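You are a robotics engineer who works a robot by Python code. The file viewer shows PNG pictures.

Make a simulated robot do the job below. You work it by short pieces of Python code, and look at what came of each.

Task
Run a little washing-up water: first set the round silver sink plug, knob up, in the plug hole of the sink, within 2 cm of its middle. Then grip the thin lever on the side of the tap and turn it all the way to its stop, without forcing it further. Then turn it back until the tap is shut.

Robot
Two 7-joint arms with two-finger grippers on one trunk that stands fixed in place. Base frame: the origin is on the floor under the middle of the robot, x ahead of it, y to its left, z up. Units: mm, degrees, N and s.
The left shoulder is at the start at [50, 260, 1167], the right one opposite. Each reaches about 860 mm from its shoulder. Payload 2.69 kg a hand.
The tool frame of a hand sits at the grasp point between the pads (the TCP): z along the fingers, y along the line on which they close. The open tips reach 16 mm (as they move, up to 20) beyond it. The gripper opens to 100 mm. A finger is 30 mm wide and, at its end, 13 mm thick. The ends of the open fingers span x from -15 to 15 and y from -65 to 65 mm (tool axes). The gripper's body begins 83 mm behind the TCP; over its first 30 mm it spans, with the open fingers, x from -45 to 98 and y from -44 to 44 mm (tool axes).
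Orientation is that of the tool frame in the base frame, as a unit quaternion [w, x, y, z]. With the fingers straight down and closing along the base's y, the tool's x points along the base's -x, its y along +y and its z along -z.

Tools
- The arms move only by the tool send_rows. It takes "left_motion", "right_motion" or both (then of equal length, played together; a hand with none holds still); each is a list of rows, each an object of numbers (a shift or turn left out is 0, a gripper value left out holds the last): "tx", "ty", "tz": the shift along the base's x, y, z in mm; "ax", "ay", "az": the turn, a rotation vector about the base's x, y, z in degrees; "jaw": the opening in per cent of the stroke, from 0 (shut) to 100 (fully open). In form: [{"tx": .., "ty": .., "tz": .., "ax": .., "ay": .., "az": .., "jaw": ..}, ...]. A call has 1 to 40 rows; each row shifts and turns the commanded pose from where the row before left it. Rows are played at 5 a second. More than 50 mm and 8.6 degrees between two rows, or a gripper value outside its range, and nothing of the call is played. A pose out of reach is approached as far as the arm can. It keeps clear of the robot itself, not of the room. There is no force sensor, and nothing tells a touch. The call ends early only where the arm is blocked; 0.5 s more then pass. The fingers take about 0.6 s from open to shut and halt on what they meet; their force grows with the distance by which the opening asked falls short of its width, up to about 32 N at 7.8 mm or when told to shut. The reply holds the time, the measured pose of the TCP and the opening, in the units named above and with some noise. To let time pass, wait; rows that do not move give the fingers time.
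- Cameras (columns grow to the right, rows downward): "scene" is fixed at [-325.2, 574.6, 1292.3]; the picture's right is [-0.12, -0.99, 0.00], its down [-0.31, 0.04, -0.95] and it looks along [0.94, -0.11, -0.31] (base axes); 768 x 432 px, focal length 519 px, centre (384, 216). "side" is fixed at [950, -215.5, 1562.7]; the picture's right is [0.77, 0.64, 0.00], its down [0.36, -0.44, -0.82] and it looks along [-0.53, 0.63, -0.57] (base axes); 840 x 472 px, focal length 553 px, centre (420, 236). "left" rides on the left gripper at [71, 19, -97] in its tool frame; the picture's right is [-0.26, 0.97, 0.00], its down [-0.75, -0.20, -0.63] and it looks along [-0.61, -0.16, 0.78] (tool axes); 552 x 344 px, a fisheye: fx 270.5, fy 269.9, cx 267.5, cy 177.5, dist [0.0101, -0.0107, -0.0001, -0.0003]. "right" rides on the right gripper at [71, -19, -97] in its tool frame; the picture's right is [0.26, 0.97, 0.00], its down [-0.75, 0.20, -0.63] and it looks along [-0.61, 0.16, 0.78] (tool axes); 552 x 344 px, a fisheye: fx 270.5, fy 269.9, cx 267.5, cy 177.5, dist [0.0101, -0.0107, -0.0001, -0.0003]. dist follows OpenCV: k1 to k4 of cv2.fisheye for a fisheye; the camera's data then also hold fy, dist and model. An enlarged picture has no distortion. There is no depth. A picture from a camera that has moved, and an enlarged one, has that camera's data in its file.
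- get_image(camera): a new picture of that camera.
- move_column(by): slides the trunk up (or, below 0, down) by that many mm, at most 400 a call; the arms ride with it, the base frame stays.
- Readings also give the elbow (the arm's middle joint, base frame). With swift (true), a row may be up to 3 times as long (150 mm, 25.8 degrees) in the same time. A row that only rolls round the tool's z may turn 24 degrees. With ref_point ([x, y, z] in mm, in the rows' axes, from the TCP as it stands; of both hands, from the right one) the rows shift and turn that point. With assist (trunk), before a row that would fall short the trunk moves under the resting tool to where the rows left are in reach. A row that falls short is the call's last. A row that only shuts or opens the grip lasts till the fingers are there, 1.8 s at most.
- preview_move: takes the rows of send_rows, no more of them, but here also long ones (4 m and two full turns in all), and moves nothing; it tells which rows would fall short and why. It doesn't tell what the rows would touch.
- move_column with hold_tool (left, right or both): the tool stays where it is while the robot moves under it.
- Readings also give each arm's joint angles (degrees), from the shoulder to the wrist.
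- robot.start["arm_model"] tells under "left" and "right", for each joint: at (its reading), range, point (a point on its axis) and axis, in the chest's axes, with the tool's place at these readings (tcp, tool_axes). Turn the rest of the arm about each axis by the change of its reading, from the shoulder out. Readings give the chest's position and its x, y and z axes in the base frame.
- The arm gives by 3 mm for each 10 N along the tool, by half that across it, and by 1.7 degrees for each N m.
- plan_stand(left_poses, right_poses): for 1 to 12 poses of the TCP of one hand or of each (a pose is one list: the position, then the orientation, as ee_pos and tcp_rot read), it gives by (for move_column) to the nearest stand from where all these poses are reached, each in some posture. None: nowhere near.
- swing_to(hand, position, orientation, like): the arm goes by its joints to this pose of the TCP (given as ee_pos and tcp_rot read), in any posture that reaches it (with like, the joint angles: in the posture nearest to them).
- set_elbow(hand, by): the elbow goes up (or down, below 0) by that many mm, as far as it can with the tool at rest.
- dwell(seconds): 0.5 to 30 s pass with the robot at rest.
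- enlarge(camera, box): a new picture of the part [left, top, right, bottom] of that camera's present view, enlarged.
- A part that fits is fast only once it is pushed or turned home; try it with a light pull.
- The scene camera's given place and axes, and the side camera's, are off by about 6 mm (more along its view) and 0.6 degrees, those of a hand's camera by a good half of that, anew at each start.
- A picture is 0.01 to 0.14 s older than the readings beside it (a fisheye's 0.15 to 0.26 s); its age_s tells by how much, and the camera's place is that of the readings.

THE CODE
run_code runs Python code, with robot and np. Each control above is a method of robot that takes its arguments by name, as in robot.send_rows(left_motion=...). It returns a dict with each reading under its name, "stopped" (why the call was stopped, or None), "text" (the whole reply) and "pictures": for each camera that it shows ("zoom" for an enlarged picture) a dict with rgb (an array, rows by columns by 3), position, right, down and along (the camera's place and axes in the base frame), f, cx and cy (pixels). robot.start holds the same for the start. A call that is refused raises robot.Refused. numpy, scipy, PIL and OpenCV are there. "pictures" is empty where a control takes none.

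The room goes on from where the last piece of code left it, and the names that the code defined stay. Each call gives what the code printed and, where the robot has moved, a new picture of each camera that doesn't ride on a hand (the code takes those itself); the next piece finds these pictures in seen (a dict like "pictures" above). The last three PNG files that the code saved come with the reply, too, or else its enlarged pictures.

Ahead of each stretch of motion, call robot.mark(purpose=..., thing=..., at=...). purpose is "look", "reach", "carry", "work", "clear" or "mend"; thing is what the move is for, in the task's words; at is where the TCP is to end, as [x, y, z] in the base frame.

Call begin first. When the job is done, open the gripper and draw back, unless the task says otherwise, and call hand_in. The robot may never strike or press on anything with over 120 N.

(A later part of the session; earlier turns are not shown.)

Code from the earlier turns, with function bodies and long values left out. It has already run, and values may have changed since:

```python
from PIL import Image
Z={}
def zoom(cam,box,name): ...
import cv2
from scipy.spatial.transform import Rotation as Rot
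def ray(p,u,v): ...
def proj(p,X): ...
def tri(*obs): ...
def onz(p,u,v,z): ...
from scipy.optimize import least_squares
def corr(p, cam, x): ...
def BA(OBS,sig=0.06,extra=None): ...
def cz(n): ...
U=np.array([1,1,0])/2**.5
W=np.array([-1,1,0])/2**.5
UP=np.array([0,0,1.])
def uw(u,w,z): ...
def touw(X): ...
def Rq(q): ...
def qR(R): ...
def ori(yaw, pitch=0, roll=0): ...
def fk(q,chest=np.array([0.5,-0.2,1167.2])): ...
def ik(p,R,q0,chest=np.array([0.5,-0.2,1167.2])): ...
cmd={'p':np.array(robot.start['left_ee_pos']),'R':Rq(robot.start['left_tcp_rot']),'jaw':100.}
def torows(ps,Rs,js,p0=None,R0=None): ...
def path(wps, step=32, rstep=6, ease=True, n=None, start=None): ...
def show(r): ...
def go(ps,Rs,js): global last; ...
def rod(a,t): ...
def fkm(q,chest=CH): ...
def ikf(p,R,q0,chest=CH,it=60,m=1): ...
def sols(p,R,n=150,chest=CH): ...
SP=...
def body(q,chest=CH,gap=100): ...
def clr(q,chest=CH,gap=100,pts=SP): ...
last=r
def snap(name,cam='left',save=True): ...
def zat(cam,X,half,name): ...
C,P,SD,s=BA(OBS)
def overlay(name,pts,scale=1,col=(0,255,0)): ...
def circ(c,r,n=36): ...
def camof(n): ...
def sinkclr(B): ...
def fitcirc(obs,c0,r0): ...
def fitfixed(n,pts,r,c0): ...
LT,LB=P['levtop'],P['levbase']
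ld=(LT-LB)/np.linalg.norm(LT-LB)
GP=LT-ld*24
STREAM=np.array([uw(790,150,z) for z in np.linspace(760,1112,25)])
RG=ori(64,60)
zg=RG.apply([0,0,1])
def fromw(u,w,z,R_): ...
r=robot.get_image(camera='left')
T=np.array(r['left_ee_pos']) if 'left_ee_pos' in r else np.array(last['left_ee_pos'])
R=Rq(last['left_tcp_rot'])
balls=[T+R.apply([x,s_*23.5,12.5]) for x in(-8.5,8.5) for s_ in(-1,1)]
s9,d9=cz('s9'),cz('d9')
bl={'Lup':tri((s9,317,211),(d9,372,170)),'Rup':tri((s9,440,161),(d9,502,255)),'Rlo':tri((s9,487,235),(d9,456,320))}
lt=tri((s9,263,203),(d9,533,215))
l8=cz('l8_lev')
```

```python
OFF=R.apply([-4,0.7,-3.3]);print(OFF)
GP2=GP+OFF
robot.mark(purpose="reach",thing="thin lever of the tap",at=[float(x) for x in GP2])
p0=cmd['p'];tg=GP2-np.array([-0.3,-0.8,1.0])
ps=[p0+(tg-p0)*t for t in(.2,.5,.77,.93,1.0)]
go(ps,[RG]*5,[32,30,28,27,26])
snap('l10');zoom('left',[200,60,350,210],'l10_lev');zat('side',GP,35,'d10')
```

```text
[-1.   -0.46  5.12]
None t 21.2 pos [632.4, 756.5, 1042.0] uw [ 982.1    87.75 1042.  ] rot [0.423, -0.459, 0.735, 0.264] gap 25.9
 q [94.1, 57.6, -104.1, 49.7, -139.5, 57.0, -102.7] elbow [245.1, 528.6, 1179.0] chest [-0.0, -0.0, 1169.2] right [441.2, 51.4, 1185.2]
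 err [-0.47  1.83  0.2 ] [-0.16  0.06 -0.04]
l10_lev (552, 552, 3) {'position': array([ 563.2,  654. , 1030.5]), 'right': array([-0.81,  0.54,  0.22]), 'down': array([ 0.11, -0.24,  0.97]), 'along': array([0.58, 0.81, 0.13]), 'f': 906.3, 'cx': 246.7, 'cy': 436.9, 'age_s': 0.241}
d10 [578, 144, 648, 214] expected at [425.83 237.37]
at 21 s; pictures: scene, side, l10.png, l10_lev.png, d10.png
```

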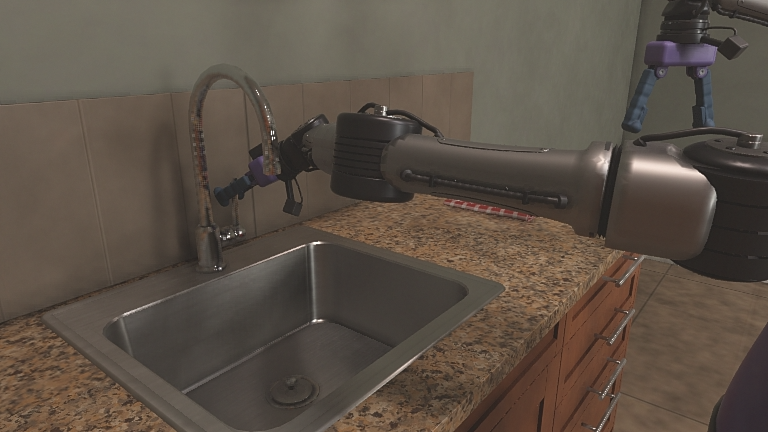

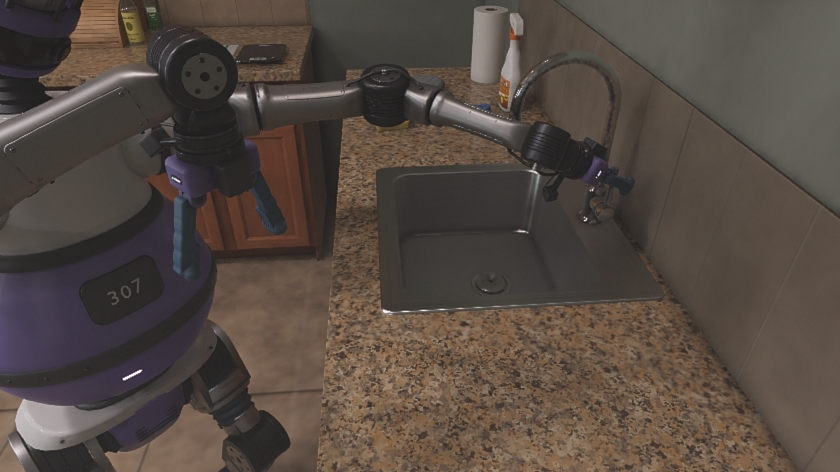

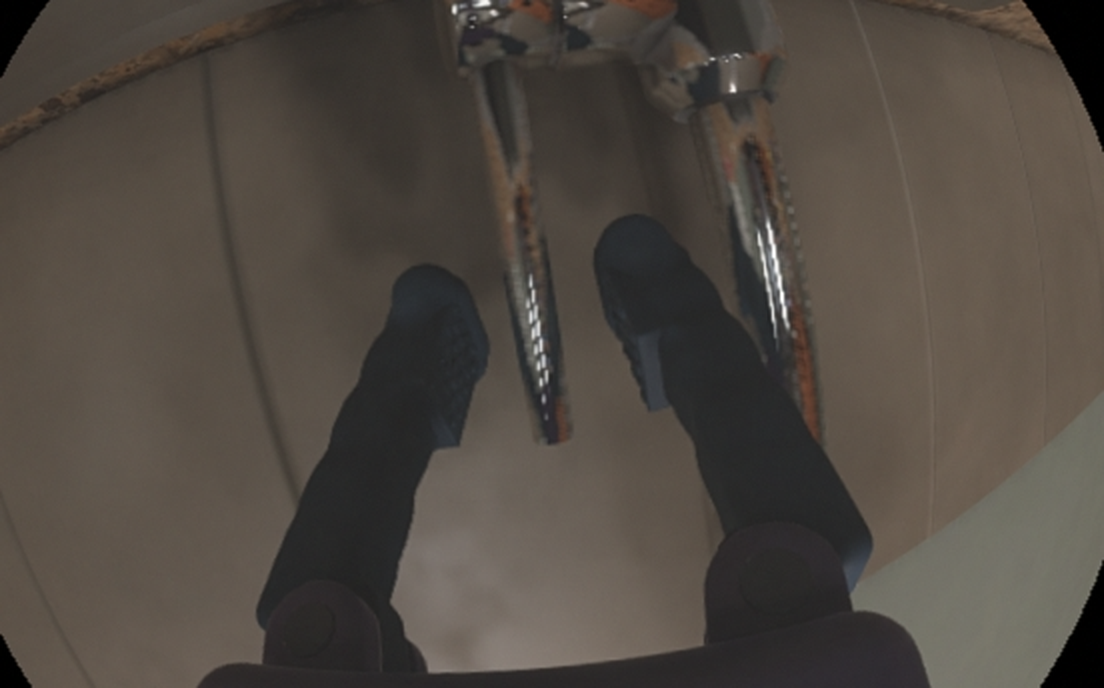

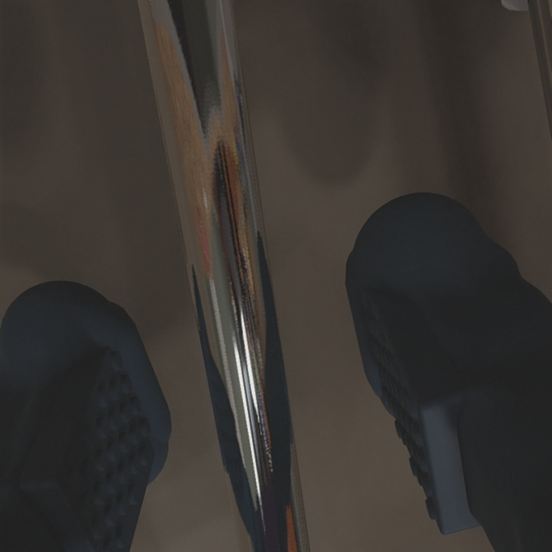

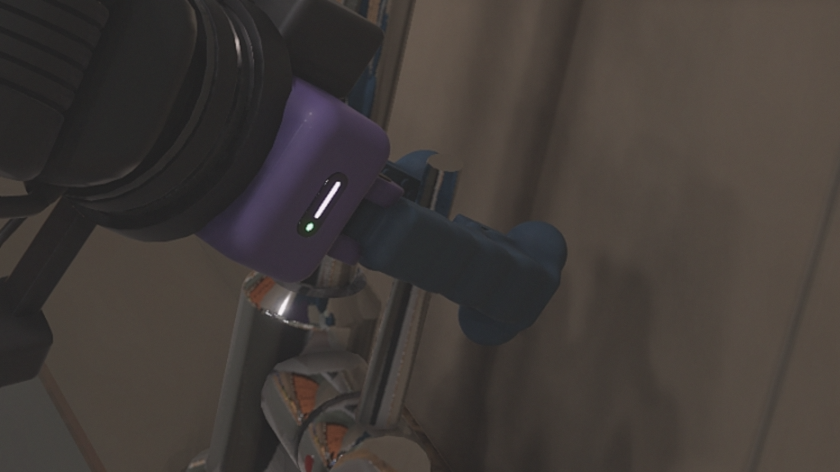

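```python
T=np.array(last['left_ee_pos']);R=Rq(last['left_tcp_rot'])
l10=cz('l10')
for nm,a,b in[('top',(213,504),(553/2,441/2)),('base',(158,150),(497/2,66/2))]:
    X,e=tri((l8,*a),(l10,*b));print(nm,touw(X),e,'tool',R.inv().apply(X-T))
zat('scene',GP,30,'s10')
for X in (LT,GP,LB): print('fixed-cam estimate in tool',R.inv().apply(X+OFF-T), proj(l10,X+OFF)*2)
pts=[T+R.apply([x,0,z]) for x in(-10,0,10) for z in(-10,0,10)]+[LT+OFF,GP+OFF,LB+OFF]
overlay('l10',pts,2)
```

```text
top [ 987.76   85.1  1069.94] [0.5, 0.5] tool [-26.42  -4.36 -10.16]
base [991.02  92.4  974.09] [2.8, 2.8] tool [53.71  1.51 42.72]
s10 [204, 161, 264, 221] expected at [388.27 218.91]
fixed-cam estimate in tool [-20.11  -2.76 -14.67] [556.01 437.09]
fixed-cam estimate in tool [ 0.45 -1.31 -2.38] [540.45 339.21]
fixed-cam estimate in tool [55.67  2.61 30.62] [497.66  75.65]
at 21 s; pictures: s10.png, l10_o.png
```

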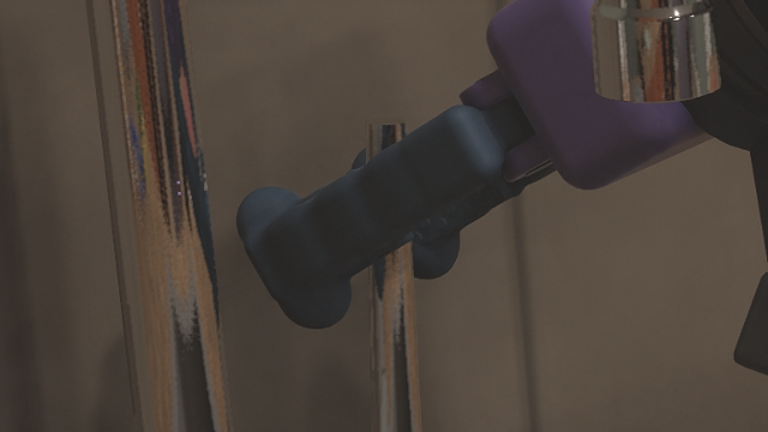

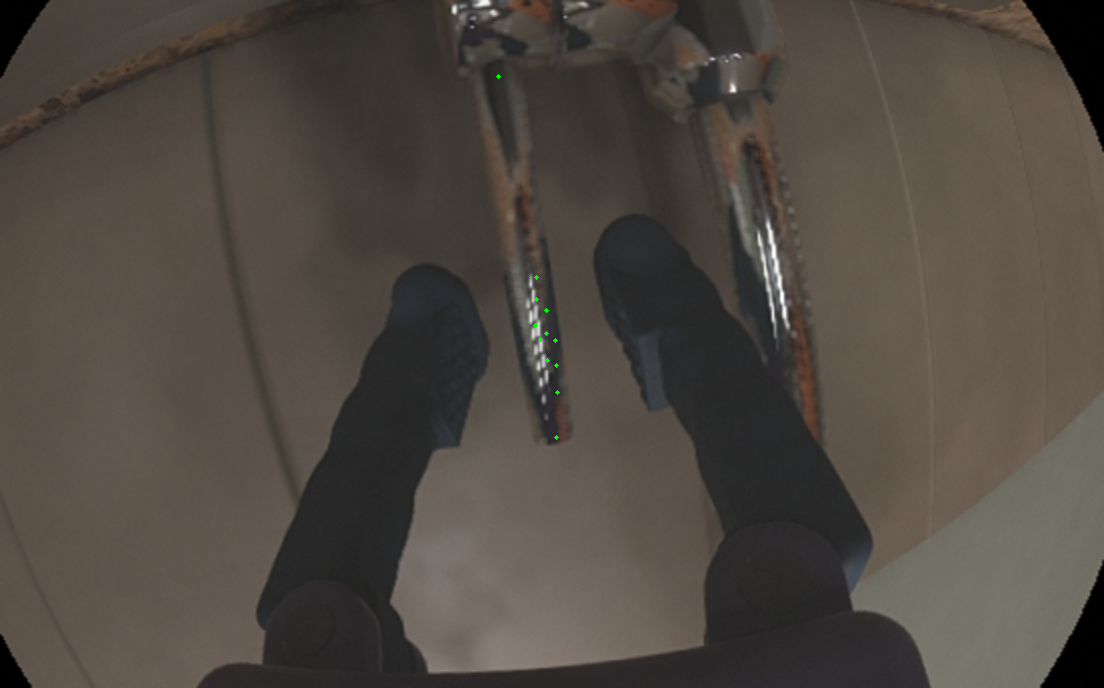

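```python
def measure(tag):
    zoom("scene",[190,165,290,265],"s"+tag);zoom("side",[565,150,645,230],"d"+tag)
import io,contextlib
def quiet(f,*a):
    with contextlib.redirect_stdout(io.StringIO()): return f(*a)
quiet(measure,'A')
tg=cmd['p']+RG.apply([0,-2.0,-1.0])
robot.mark(purpose="reach",thing="thin lever of the tap",at=[float(x) for x in tg])
go([tg,tg],[RG]*2,[18,0])
snap('l11');quiet(measure,'B')
```

```text
None t 21.9 pos [632.3, 756.4, 1040.7] uw [ 981.96   87.75 1040.7 ] rot [0.422, -0.46, 0.734, 0.266] gap 4.3
 q [94.1, 57.4, -104.1, 49.3, -139.6, 57.0, -102.7] elbow [240.2, 527.1, 1178.4] chest [-0.0, 0.4, 1169.2] right [441.2, 51.9, 1185.1]
 err [-1.99  3.38 -1.6 ] [-0.06  0.17  0.23]
at 22 s; pictures: scene, side, l11.png, sB.png, dB.png
```

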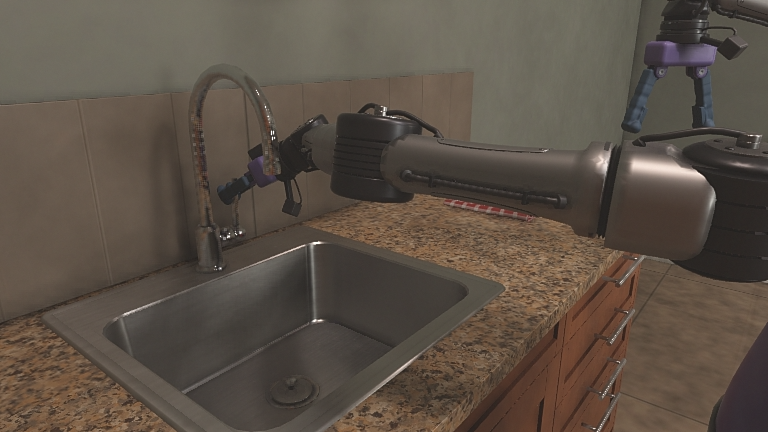

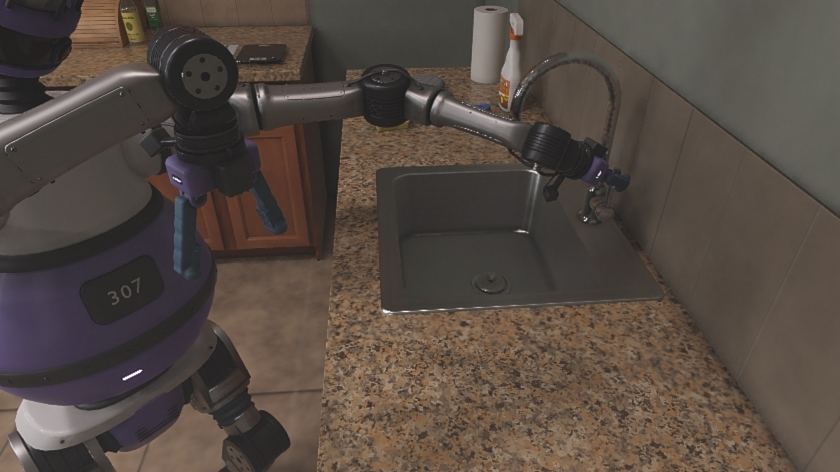

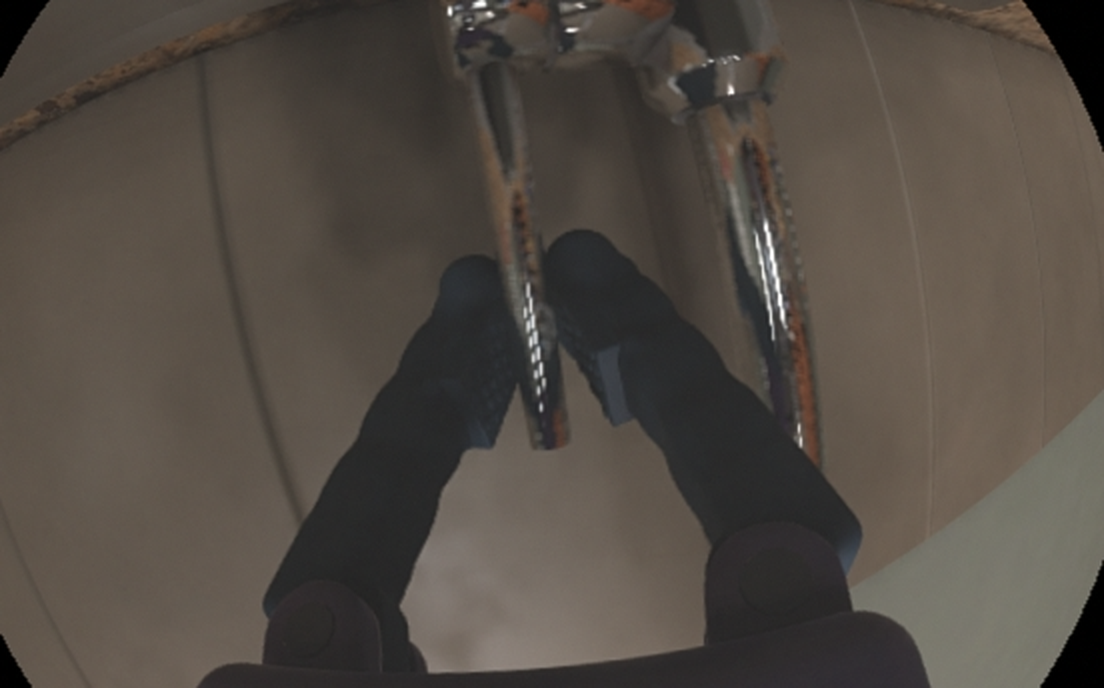

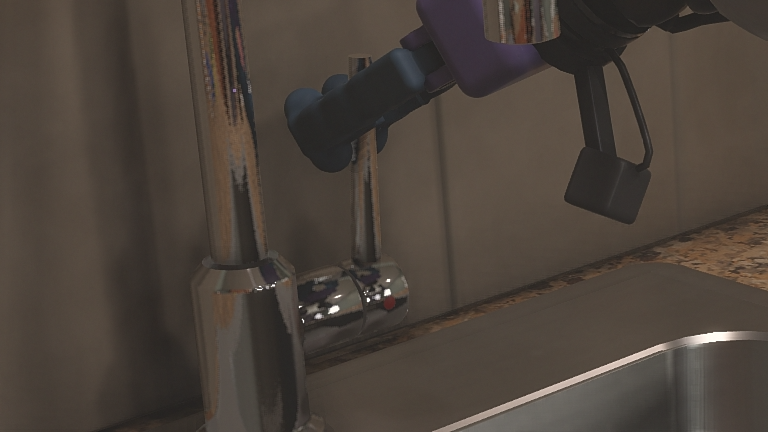

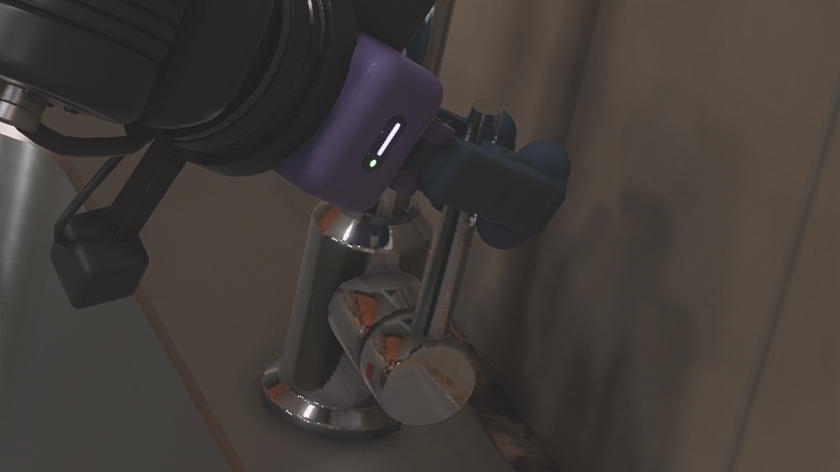

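```python
def cmp(a,b,boxs=((320,30,430,350),(380,80,540,440)),sc=2):
    ims=[]
    for pre,bx in zip('sd',boxs):
        A=Z[pre+a]['rgb'][bx[1]:bx[3],bx[0]:bx[2]].astype(float);B=Z[pre+b]['rgb'][bx[1]:bx[3],bx[0]:bx[2]].astype(float)
        g=np.dstack([A.mean(2),B.mean(2),B.mean(2)])
        im=np.clip(np.hstack([A,B,g])*1.8,0,255).astype(np.uint8);im=cv2.resize(im,None,fx=sc,fy=sc,interpolation=cv2.INTER_CUBIC);ims.append(im)
    for i,im in enumerate(ims):Image.fromarray(im).save(f'cmp{i}.png')
cmp('A','B')
def reddot(n):
    im=Z[n]['rgb'].astype(float);m=(im[...,0]>1.9*im[...,1])&(im[...,0]>1.8*im[...,2])&(im[...,0]>60)&(abs(im[...,1]-im[...,2])<9)
    k,lab,st,ce=cv2.connectedComponentsWithStats(m.astype(np.uint8))
    return [(ce[i].round(1),st[i,4]) for i in range(1,k) if st[i,4]>15]
for n in('sA','sB','dA','dB'):print(n,reddot(n))
```

```text
sA [(array([389.1, 303.4]), np.int32(56))]
sB [(array([389.2, 303.4]), np.int32(56))]
dA []
dB [(array([369.4, 372.6]), np.int32(16))]
at 22 s; pictures: cmp0.png, cmp1.png
```

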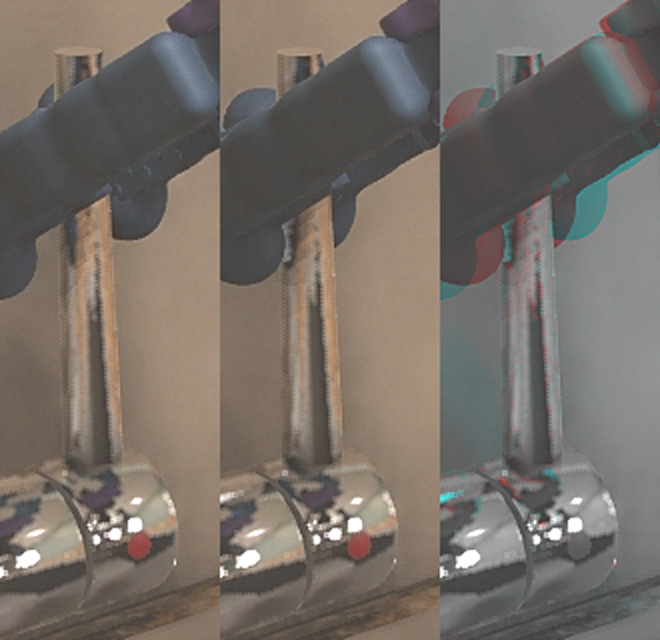

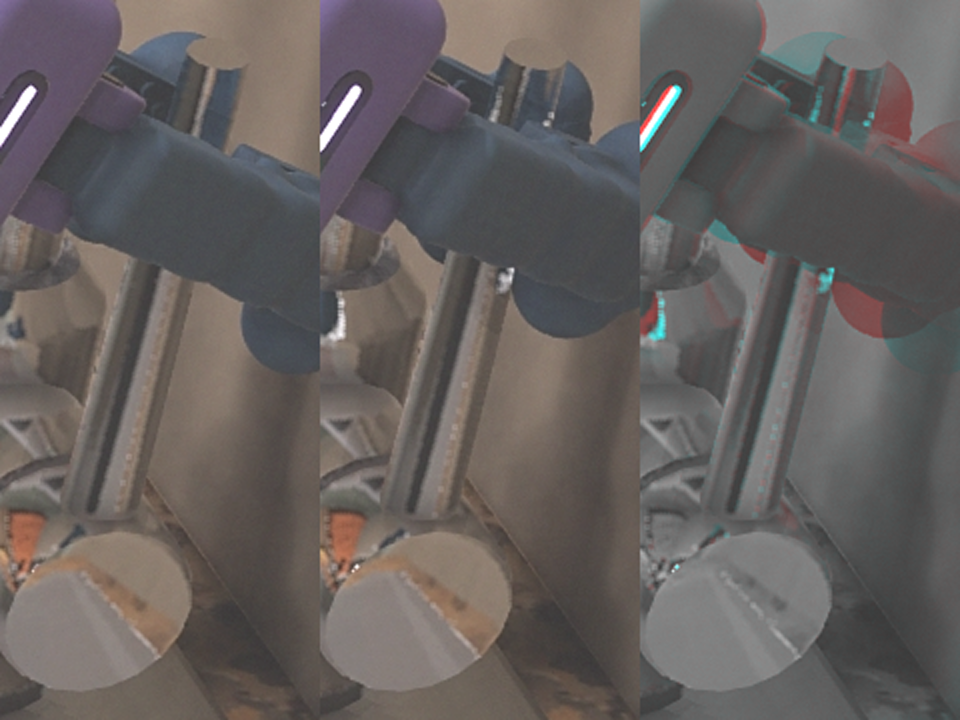

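```python
def crop(n,bx,sc):
    im=Z[n]['rgb'][bx[1]:bx[3],bx[0]:bx[2]];im=np.clip(im*1.9,0,255).astype(np.uint8)
    return cv2.resize(im,None,fx=sc,fy=sc,interpolation=cv2.INTER_CUBIC)
Image.fromarray(np.vstack([crop('sA',(335,45,385,80),12),crop('sB',(335,45,385,80),12)])).save('c0.png')
Image.fromarray(np.vstack([crop('dA',(460,88,515,125),11),crop('dB',(460,88,515,125),11)])).save('c1.png')
from scipy.ndimage import shift as ndshift, gaussian_filter
def sub(a,b,bx):
    A=gaussian_filter(Z[a]['rgb'].astype(float).mean(2),.8);B=gaussian_filter(Z[b]['rgb'].astype(float).mean(2),.8)
    sl=(slice(bx[1],bx[3]),slice(bx[0],bx[2]))
    def f(x):
        return (ndshift(A[bx[1]-10:bx[3]+10,bx[0]-10:bx[2]+10],(x[1],x[0]),order=3)[10:-10,10:-10]*x[2]-B[sl]).ravel()
    return least_squares(f,[0.1,0.1,1],diff_step=None,x_scale=[1,1,.1],loss='soft_l1').x
print('scene top',sub('sA','sB',(346,48,375,64)),'shaft',sub('sA','sB',(345,170,390,230)),'hub',sub('sA','sB',(378,292,402,315)),'col',sub('sA','sB',(200,240,290,290)))
print('side shaft',sub('dA','dB',(420,240,475,290)),'hub',sub('dA','dB',(385,345,480,428)),'base',sub('dA','dB',(255,360,380,440)))
for n in('sB','dB'):
    p=cz(n);print(n,'per mm forward',proj(p,LT-U)-proj(p,LT),'per mm outward',proj(p,LT-W)-proj(p,LT))
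```

```text
scene top [0.81 0.13 1.01] shaft [ 0.07 -4.6   1.01] hub [ 0.01 -0.01  1.  ] col [-0.01  0.01  1.  ]
side shaft [-0.07 -1.8   1.  ] hub [ 0.01 -0.01  1.  ] base [-0.  0.  1.]
sB per mm forward [1.42 0.35] per mm outward [ 1.97 -0.44]
dB per mm forward [-2.99  0.12] per mm outward [1.16 1.44]
at 22 s; pictures: c0.png, c1.png
```

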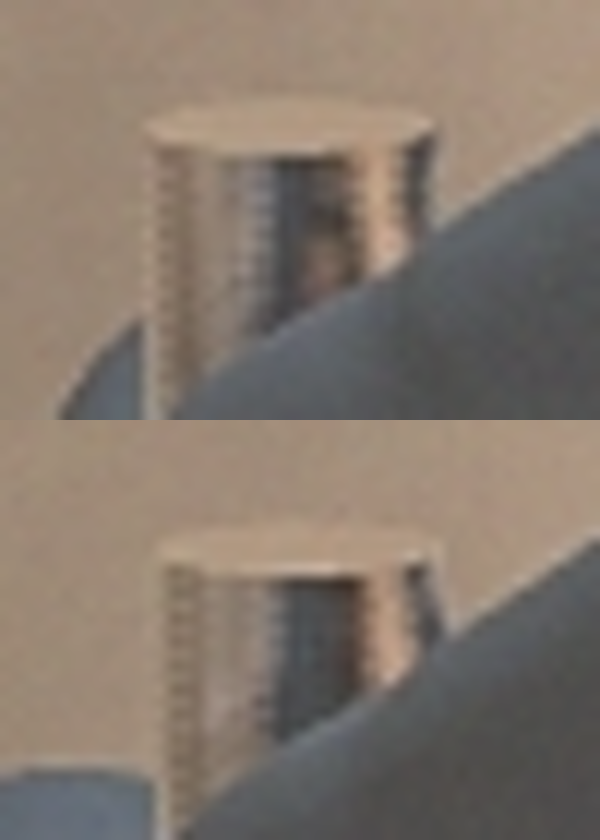

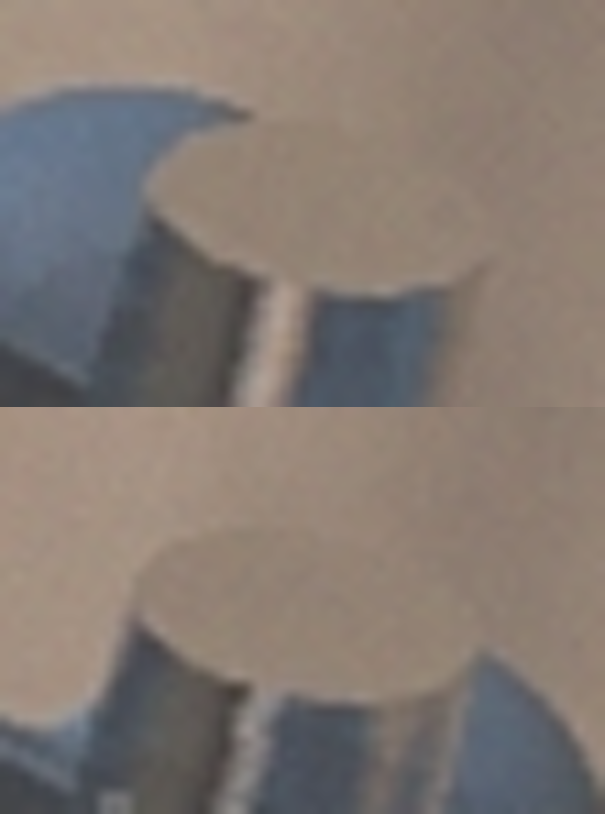

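```python
T0=np.array(last['left_ee_pos']);print(touw(T0),touw(cmd['p']))
HB=uw(980,88,964)
c0=cmd['p']+W*2.3   # commanded grip point, without the sideways preload
LD=ld.copy()
def arc(th,ph=0):
    # lever forward by th; the hand lags it by ph about its closing axis
    Ra=Rot.from_rotvec(-W*np.radians(th))
    Rh=Ra*RG*Rot.from_rotvec([0,np.radians(SGN*ph),0])
    piv=np.array([2,0,0.])
    return HB+Ra.apply(c0+RG.apply(piv)-HB)-Rh.apply(piv),Rh
SGN=1
if arc(20,20)[1].apply([0,0,1])[2]>arc(20,0)[1].apply([0,0,1])[2]:SGN=-1
print(SGN)
for nm,phf in[('rigid',lambda t:0),('half',lambda t:max(0,t-14)*.9),('most',lambda t:t*.75)]:
    qq=np.array(last['left_joint angles']);print(nm);ps=[];Rs=[]
    for th in range(5,95,5):
        p_,R_=arc(th,phf(th));qq,e=ikf(p_,R_,qq);ps.append(p_);Rs.append(R_)
        zt=R_.apply([0,0,1])
        if th%10==0:print('  ',th,touw(p_).round(0),qq.round(0),'e',round(e,1),'stream',round(clr(qq,gap=5,pts=STREAM)),'spout',round(clr(qq,gap=5,pts=SP[:25])),'sink',round(sinkclr(body(qq,gap=5))),'hd',round(np.degrees(np.arctan2(zt[1],zt[0]))),'pitch',round(np.degrees(np.arccos(-zt[2]))))
    print(robot.preview_move(left_motion=torows(ps,Rs,[0]*len(ps)))['text'])
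```

```text
[ 981.96   87.75 1040.7 ] [ 980.97   83.96 1042.3 ]
1
rigid
   10 [ 967.   86. 1041.] [  93.   62. -107.   61. -155.   59.  -86.] e 0.0 stream 37 spout 33 sink 50 hd 63 pitch 69
   20 [ 954.   86. 1038.] [ 103.   62. -128.   68. -163.   60.  -64.] e 0.0 stream 44 spout 46 sink 63 hd 62 pitch 79
   30 [ 942.   86. 1032.] [ 107.   55. -146.   68. -163.   66.  -46.] e 13.1 stream 51 spout 64 sink 61 hd 61 pitch 89
   40 [ 930.   86. 1025.] [ 101.   49. -146.   63. -163.   75.  -37.] e 33.4 stream 63 spout 87 sink 41 hd 62 pitch 98
   50 [ 921.   86. 1015.] [  91.   43. -146.   52. -163.   82.  -27.] e 46.0 stream 73 spout 111 sink 15 hd 62 pitch 108
   60 [ 913.   86. 1004.] [  62.   28. -146.    3. -163.   72.  -17.] e 44.3 stream 66 spout 155 sink -22 hd 64 pitch 117
   70 [907.  86. 992.] [  60.   27. -146.    3. -163.   78.  -12.] e 32.1 stream 60 spout 163 sink -11 hd 66 pitch 127
   80 [903.  86. 979.] [  58.   27. -146.    3. -163.   84.   -7.] e 34.2 stream 52 spout 154 sink -15 hd 69 pitch 136
   90 [902.  86. 965.] [  57.   26. -146.    3. -163.   89.   -2.] e 51.4 stream 44 spout 146 sink -24 hd 74 pitch 145
left hand would fall short: row 6, 7, 8, 9, 10, 11, 12, 13, 14, 15, 16, 17, 18 (row 6: joint 3, 5 at its end (1 is at the shoulder); short by 6.0 mm and 4.0 degrees; the last pose is in reach with the trunk moved by -100.0 mm; with assist the robot looks for a place from which the rows are in reach)
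half
   10 [ 967.   86. 1041.] [  93.   62. -107.   61. -155.   59.  -86.] e 0.0 stream 37 spout 33 sink 50 hd 63 pitch 69
   20 [ 954.   86. 1038.] [  92.   65. -107.   67. -162.   60.  -77.] e 0.0 stream 41 spout 39 sink 63 hd 61 pitch 74
   30 [ 942.   86. 1032.] [  97.   67. -115.   72. -163.   60.  -70.] e 0.0 stream 35 spout 42 sink 75 hd 59 pitch 74
   40 [ 931.   86. 1025.] [ 108.   67. -133.   77. -163.   58.  -59.] e 0.0 stream 27 spout 40 sink 86 hd 57 pitch 75
   50 [ 922.   87. 1015.] [ 116.   65. -146.   79. -163.   56.  -50.] e 4.4 stream 23 spout 42 sink 89 hd 54 pitch 76
   60 [ 914.   87. 1004.] [ 115.   66. -146.   81. -163.   55.  -49.] e 15.8 stream 21 spout 45 sink 79 hd 51 pitch 78
   70 [908.  87. 992.] [ 115.   66. -146.   81. -163.   54.  -48.] e 27.4 stream 20 spout 48 sink 69 hd 48 pitch 79
   80 [905.  87. 979.] [ 114.   66. -146.   81. -163.   52.  -47.] e 39.1 stream 18 spout 52 sink 58 hd 45 pitch 81
   90 [904.  87. 966.] [ 113.   67. -146.   81. -163.   49.  -48.] e 50.5 stream 17 spout 54 sink 47 hd 42 pitch 82
left hand would fall short: row 11, 12, 13, 14, 15, 16, 17, 18 (row 11: joint 3, 5 at its end (1 is at the shoulder); short by 8.0 mm and 2.0 degrees; another posture of the arm reaches the last pose; with assist the robot looks for a place from which the rows are in reach)
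most
   10 [ 968.   86. 1041.] [  95.   62. -104.   58. -144.   58.  -95.] e 0.0 stream 35 spout 26 sink 50 hd 62 pitch 62
   20 [ 955.   86. 1038.] [  94.   65. -105.   65. -149.   58.  -89.] e 0.0 stream 33 spout 29 sink 63 hd 60 pitch 64
   30 [ 942.   86. 1032.] [  93.   69. -105.   71. -154.   58.  -82.] e 0.0 stream 31 spout 31 sink 75 hd 57 pitch 66
   40 [ 931.   86. 1024.] [  92.   71. -105.   76. -159.   57.  -75.] e 0.0 stream 24 spout 30 sink 86 hd 55 pitch 69
   50 [ 922.   87. 1015.] [ 101.   72. -120.   80. -163.   55.  -65.] e 0.0 stream 17 spout 32 sink 88 hd 53 pitch 72
   60 [ 914.   87. 1004.] [ 117.   68. -146.   82. -163.   52.  -51.] e 7.5 stream 15 spout 37 sink 78 hd 50 pitch 74
   70 [908.  87. 992.] [ 116.   68. -146.   82. -163.   52.  -49.] e 22.7 stream 16 spout 43 sink 68 hd 47 pitch 77
   80 [905.  87. 979.] [ 115.   67. -146.   81. -163.   51.  -48.] e 37.8 stream 17 spout 50 sink 58 hd 45 pitch 80
   90 [904.  87. 966.] [ 113.   66. -146.   80. -163.   50.  -47.] e 52.6 stream 20 spout 58 sink 47 hd 43 pitch 83
left hand would fall short: row 12, 13, 14, 15, 16, 17, 18 (row 12: joint 3, 5 at its end (1 is at the shoulder); short by 4.0 mm and 1.0 degrees; another posture of the arm reaches the last pose; with assist the robot looks for a place from which the rows are in reach)
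at 22 s; pictures: scene, side
```

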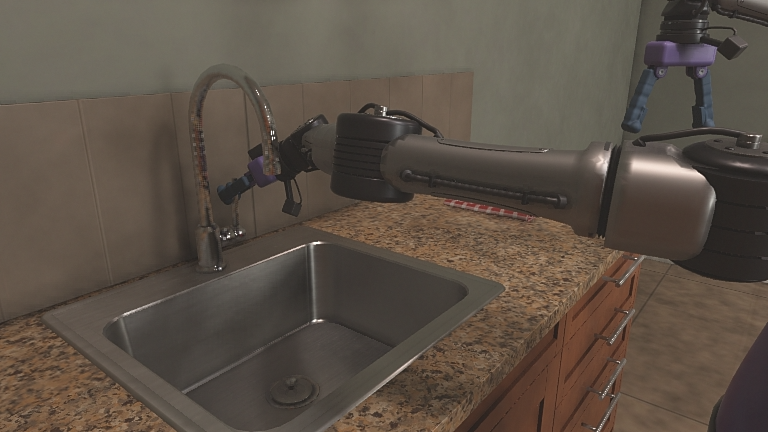

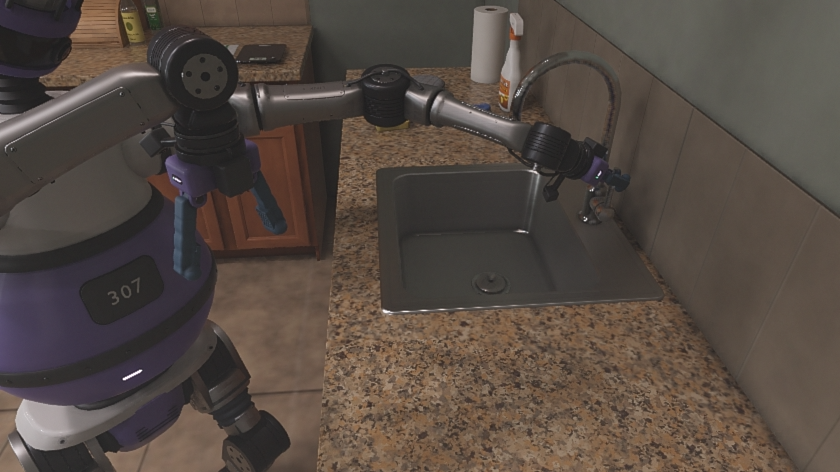

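```python
state={'th':0.}
phf=lambda t:0 if t<=10 else ((t-10)**2/20*.95 if t<20 else 4.75+(t-20)*.95)
def turn(th1,rate=3.0):
    th0=state['th'];n=max(1,int(np.ceil(abs(th1-th0)/rate)))
    ts=np.linspace(th0,th1,n+1)[1:];A=[arc(t,phf(t)) for t in ts]
    r=go([a[0] for a in A],[a[1] for a in A],[0]*n);state['th']=th1
    e=np.array(r['left_ee_pos'])-cmd['p'];Ra=Rot.from_rotvec(-W*np.radians(th1))
    print(' th',th1,'lag along arc',round(float(e@Ra.apply(U)),1),'radial',round(float(e@Ra.apply(UP)),1),'side',round(float(e@W),1))
    return r
robot.mark(purpose="work",thing="thin lever of the tap: turn it open to its stop",at=[float(x) for x in arc(30,phf(30))[0]])
turn(6,rate=2)
snap('l12');quiet(measure,'C')
```

```text
None t 22.9 pos [628.3, 752.0, 1042.4] uw [ 976.02   87.47 1042.4 ] rot [0.467, -0.453, 0.707, 0.277] gap 4.3
 q [93.5, 60.2, -105.5, 56.1, -148.7, 57.2, -92.4] elbow [229.6, 538.0, 1179.7] chest [0.5, 0.7, 1170.4] right [442.9, 53.8, 1183.7]
 err [1.43 3.15 0.43] [0.15 0.1  0.23]
 th 6 lag along arc 3.3 radial 0.1 side 1.2
at 24 s; pictures: scene, side, l12.png, sC.png, dC.png
```

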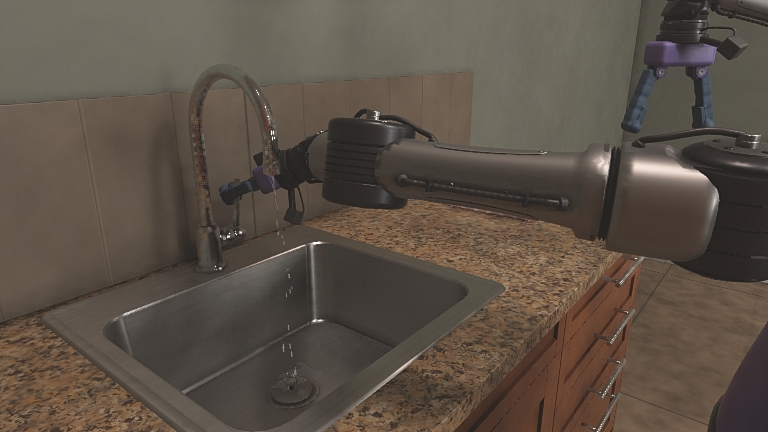

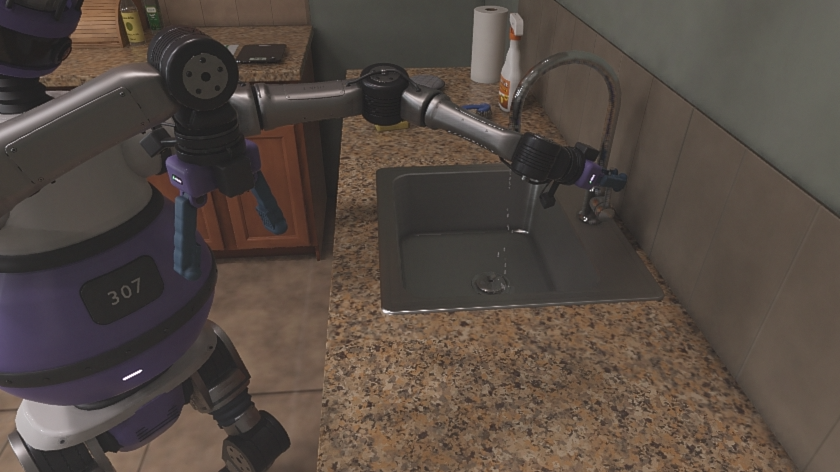

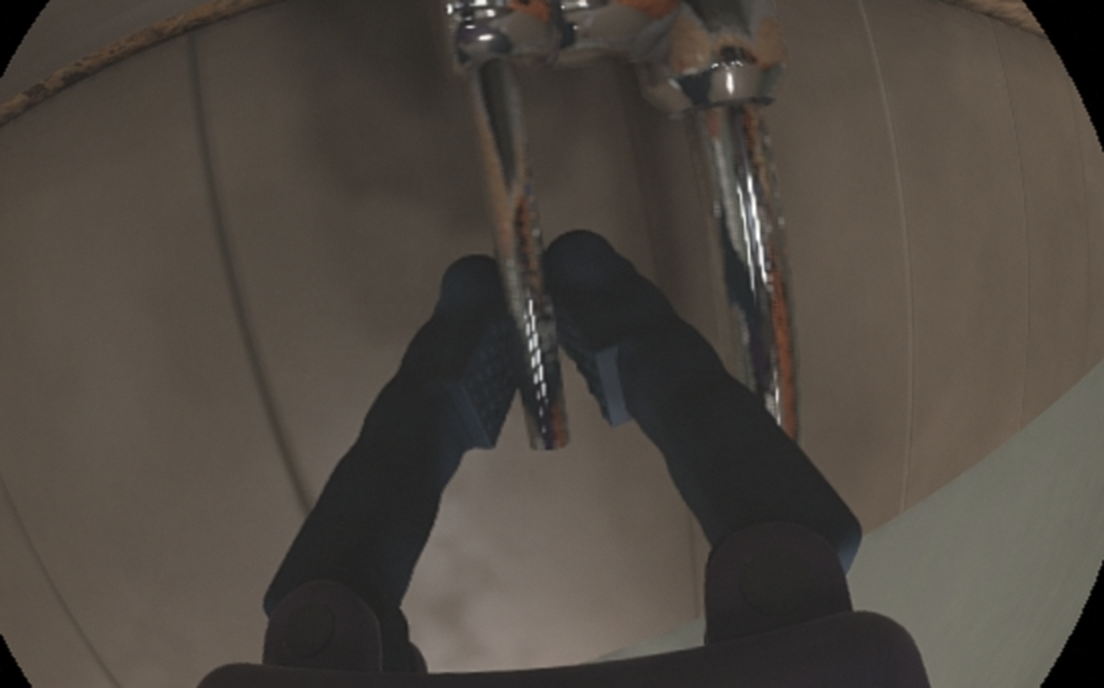

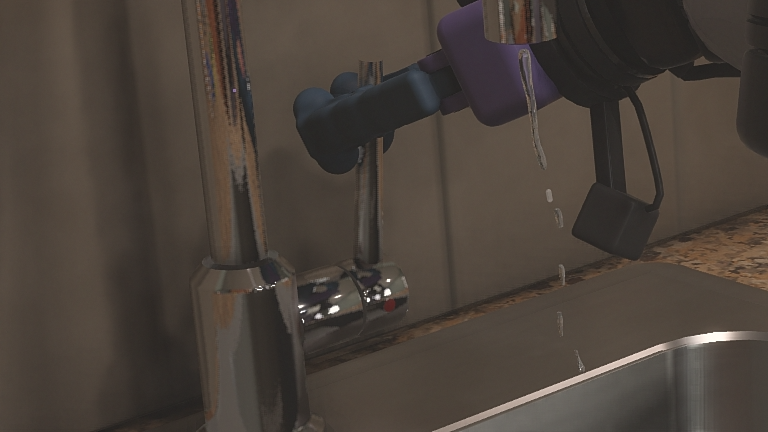

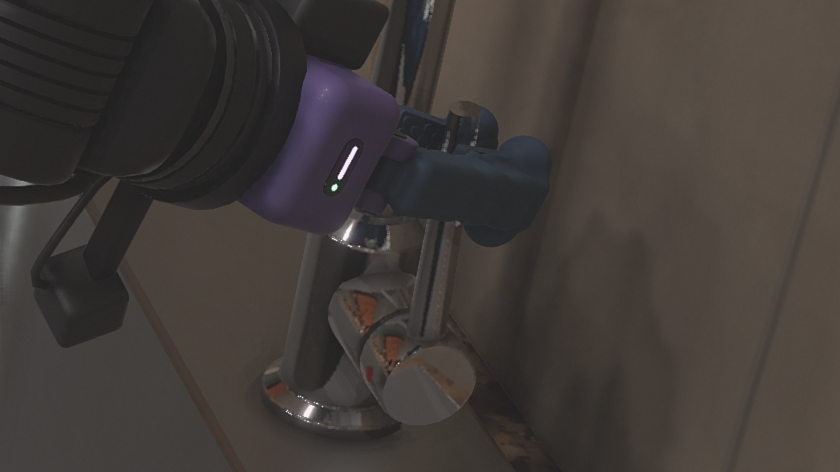

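```python
def lag():
    e=np.array(last['left_ee_pos'])-cmd['p'];return float(e@Rot.from_rotvec(-W*np.radians(state['th'])).apply(U))
def act():
    d=touw(np.array(last['left_ee_pos'])-HB);return float(np.degrees(np.arctan2(-d[0],d[2])))
log=[(6,lag(),act())]
for th in (18,23,27):
    turn(th,rate=3);log.append((th,lag(),act()))
    if lag()>5.2:break
print(log)
snap('l13');quiet(measure,'D')
```

```text
None t 27.9 pos [617.4, 739.8, 1039.5] uw [ 959.69   86.55 1039.5 ] rot [0.534, -0.444, 0.662, 0.282] gap 4.3
 q [91.5, 64.1, -106.7, 65.3, -162.5, 59.7, -77.1] elbow [210.6, 548.1, 1170.1] chest [0.3, 0.3, 1170.5] right [442.7, 53.3, 1183.8]
 err [1.83 2.21 0.76] [ 0.15 -0.09  0.21]
 th 18 lag along arc 3.0 radial -0.2 side 0.3
None t 28.8 pos [611.4, 736.6, 1038.3] uw [ 953.18   88.53 1038.3 ] rot [0.543, -0.446, 0.658, 0.27] gap 4.1
 q [91.2, 65.7, -106.5, 68.1, -164.0, 59.9, -74.6] elbow [204.4, 553.3, 1165.2] chest [-0.0, 0.5, 1170.4] right [442.5, 53.5, 1183.9]
 err [0.3  3.42 1.9 ] [ 0.2  -0.22  0.06]
 th 23 lag along arc 3.2 radial 0.7 side 2.2
None t 29.6 pos [607.9, 732.1, 1034.7] uw [ 947.52   87.82 1034.7 ] rot [0.549, -0.447, 0.656, 0.262] gap 4.1
 q [91.0, 66.9, -106.4, 70.3, -165.0, 60.1, -72.9] elbow [198.4, 555.6, 1164.9] chest [0.2, 0.4, 1170.4] right [442.6, 53.4, 1183.8]
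 err [0.26 2.32 0.56] [ 0.4  -0.16  0.09]
 th 27 lag along arc 1.9 radial -0.3 side 1.5
[(6, 3.261549224823227, 2.9065147147237367), (18, 2.9500784969869205, 15.059822249871313), (23, 3.1602617897122247, 19.84805344250786), (27, 1.8801620286702923, 24.67226557062048)]
at 31 s; pictures: scene, side, l13.png, sD.png, dD.png
```

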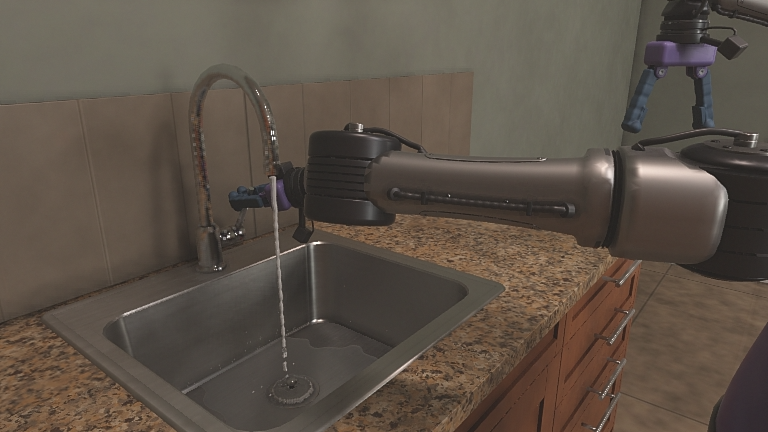

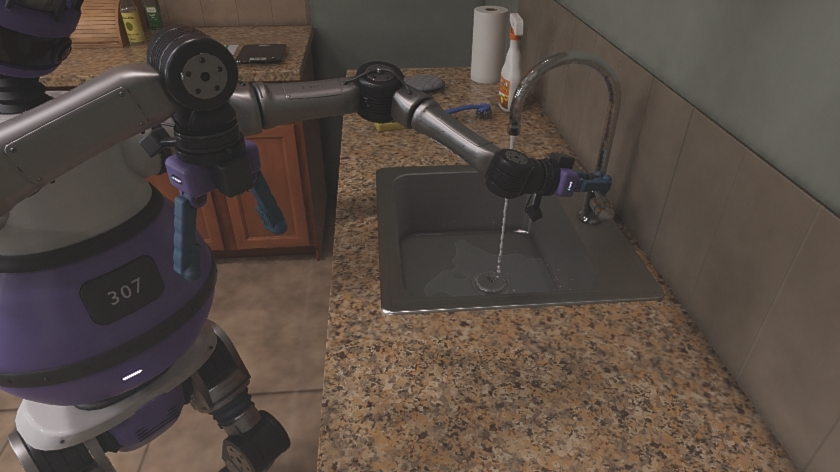

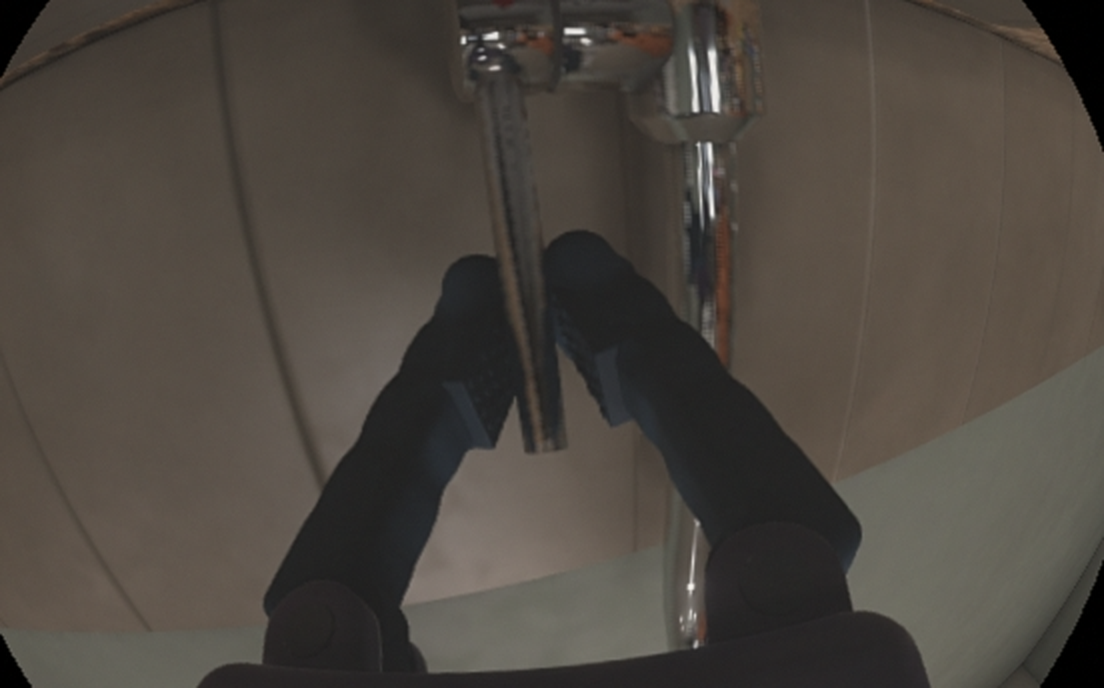

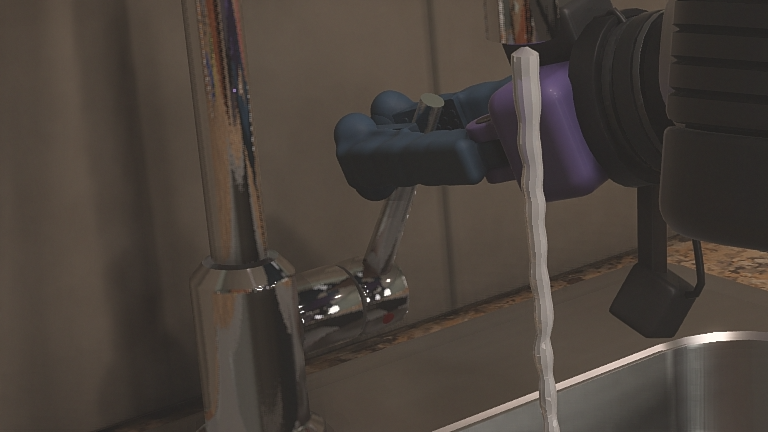

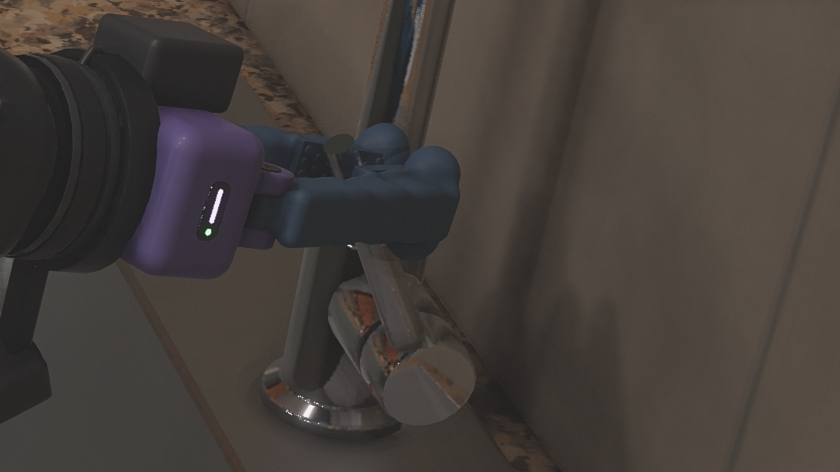

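```python
HC=uw(981.2,88,957.5)
def levang(tag,spx,dpx):
    X,e=tri((cz('s'+tag),*spx),(cz('d'+tag),*dpx));d=touw(X-HC)
    print(tag,'top',touw(X),e,'angle',round(float(np.degrees(np.arctan2(-d[0],d[2]))),2),'r',round(float(np.hypot(d[0],d[2])),1))
levang('A',(359.2,55.7),(488.7,106.8));levang('C',(371,59),(463,108));levang('D',(431,101),(340,144))
A=[arc(t,phf(t)) for t in range(30,50,3)]
pv=robot.preview_move(left_motion=torows([a[0] for a in A],[a[1] for a in A],[0]*len(A)))['text'];print(pv)
for th in (31,35,39,43):
    turn(th,rate=2);log.append((th,lag(),act()))
    if lag()>4.6:break
print(np.array(log))
snap('l14');quiet(measure,'E')
```

```text
A top [ 980.99   83.62 1063.  ] [0.1, 0.1] angle 0.11 r 105.5
C top [ 972.51   83.8  1062.87] [0.2, 0.2] angle 4.72 r 105.7
D top [ 933.57   83.83 1051.17] [0.1, 0.1] angle 26.95 r 105.1
every row is in reach
None t 34.3 pos [604.7, 731.0, 1033.7] uw [ 944.48   89.31 1033.7 ] rot [0.554, -0.449, 0.653, 0.254] gap 3.4
 q [92.7, 67.5, -109.4, 71.9, -165.3, 60.1, -70.4] elbow [194.7, 558.3, 1173.0] chest [0.1, 0.4, 1170.4] right [442.5, 53.5, 1183.8]
 err [0.39 4.51 2.15] [ 0.49 -0.15  0.34]
 th 31 lag along arc 4.1 radial 0.1 side 2.9
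None t 35.1 pos [601.0, 726.9, 1031.2] uw [ 938.97   89.02 1031.2 ] rot [0.559, -0.45, 0.654, 0.241] gap 2.4
 q [94.8, 68.4, -112.6, 73.7, -165.3, 59.3, -67.9] elbow [186.8, 557.9, 1174.2] chest [0.5, 0.3, 1171.3] right [441.5, 52.9, 1183.6]
 err [-0.11  3.57  2.57] [ 0.12 -0.14  0.08]
 th 35 lag along arc 3.5 radial 0.7 side 2.6
None t 36.0 pos [599.7, 725.7, 1029.3] uw [ 937.2   89.1 1029.3] rot [0.567, -0.449, 0.65, 0.233] gap 1.2
 q [101.0, 68.1, -122.4, 75.0, -164.9, 58.2, -62.6] elbow [187.2, 561.3, 1191.2] chest [0.1, -0.6, 1171.4] right [441.7, 52.6, 1184.6]
 err [1.63 5.37 3.89] [ 0.52 -0.39  0.23]
 th 39 lag along arc 6.3 radial -0.1 side 2.6
[[ 6.    3.26  2.91]
 [18.    2.95 15.06]
 [23.    3.16 19.85]
 [27.    1.88 24.67]
 [31.    4.08 27.  ]
 [35.    3.48 31.41]
 [39.    6.3  33.24]]
at 37 s; pictures: scene, side, l14.png, sE.png, dE.png
```

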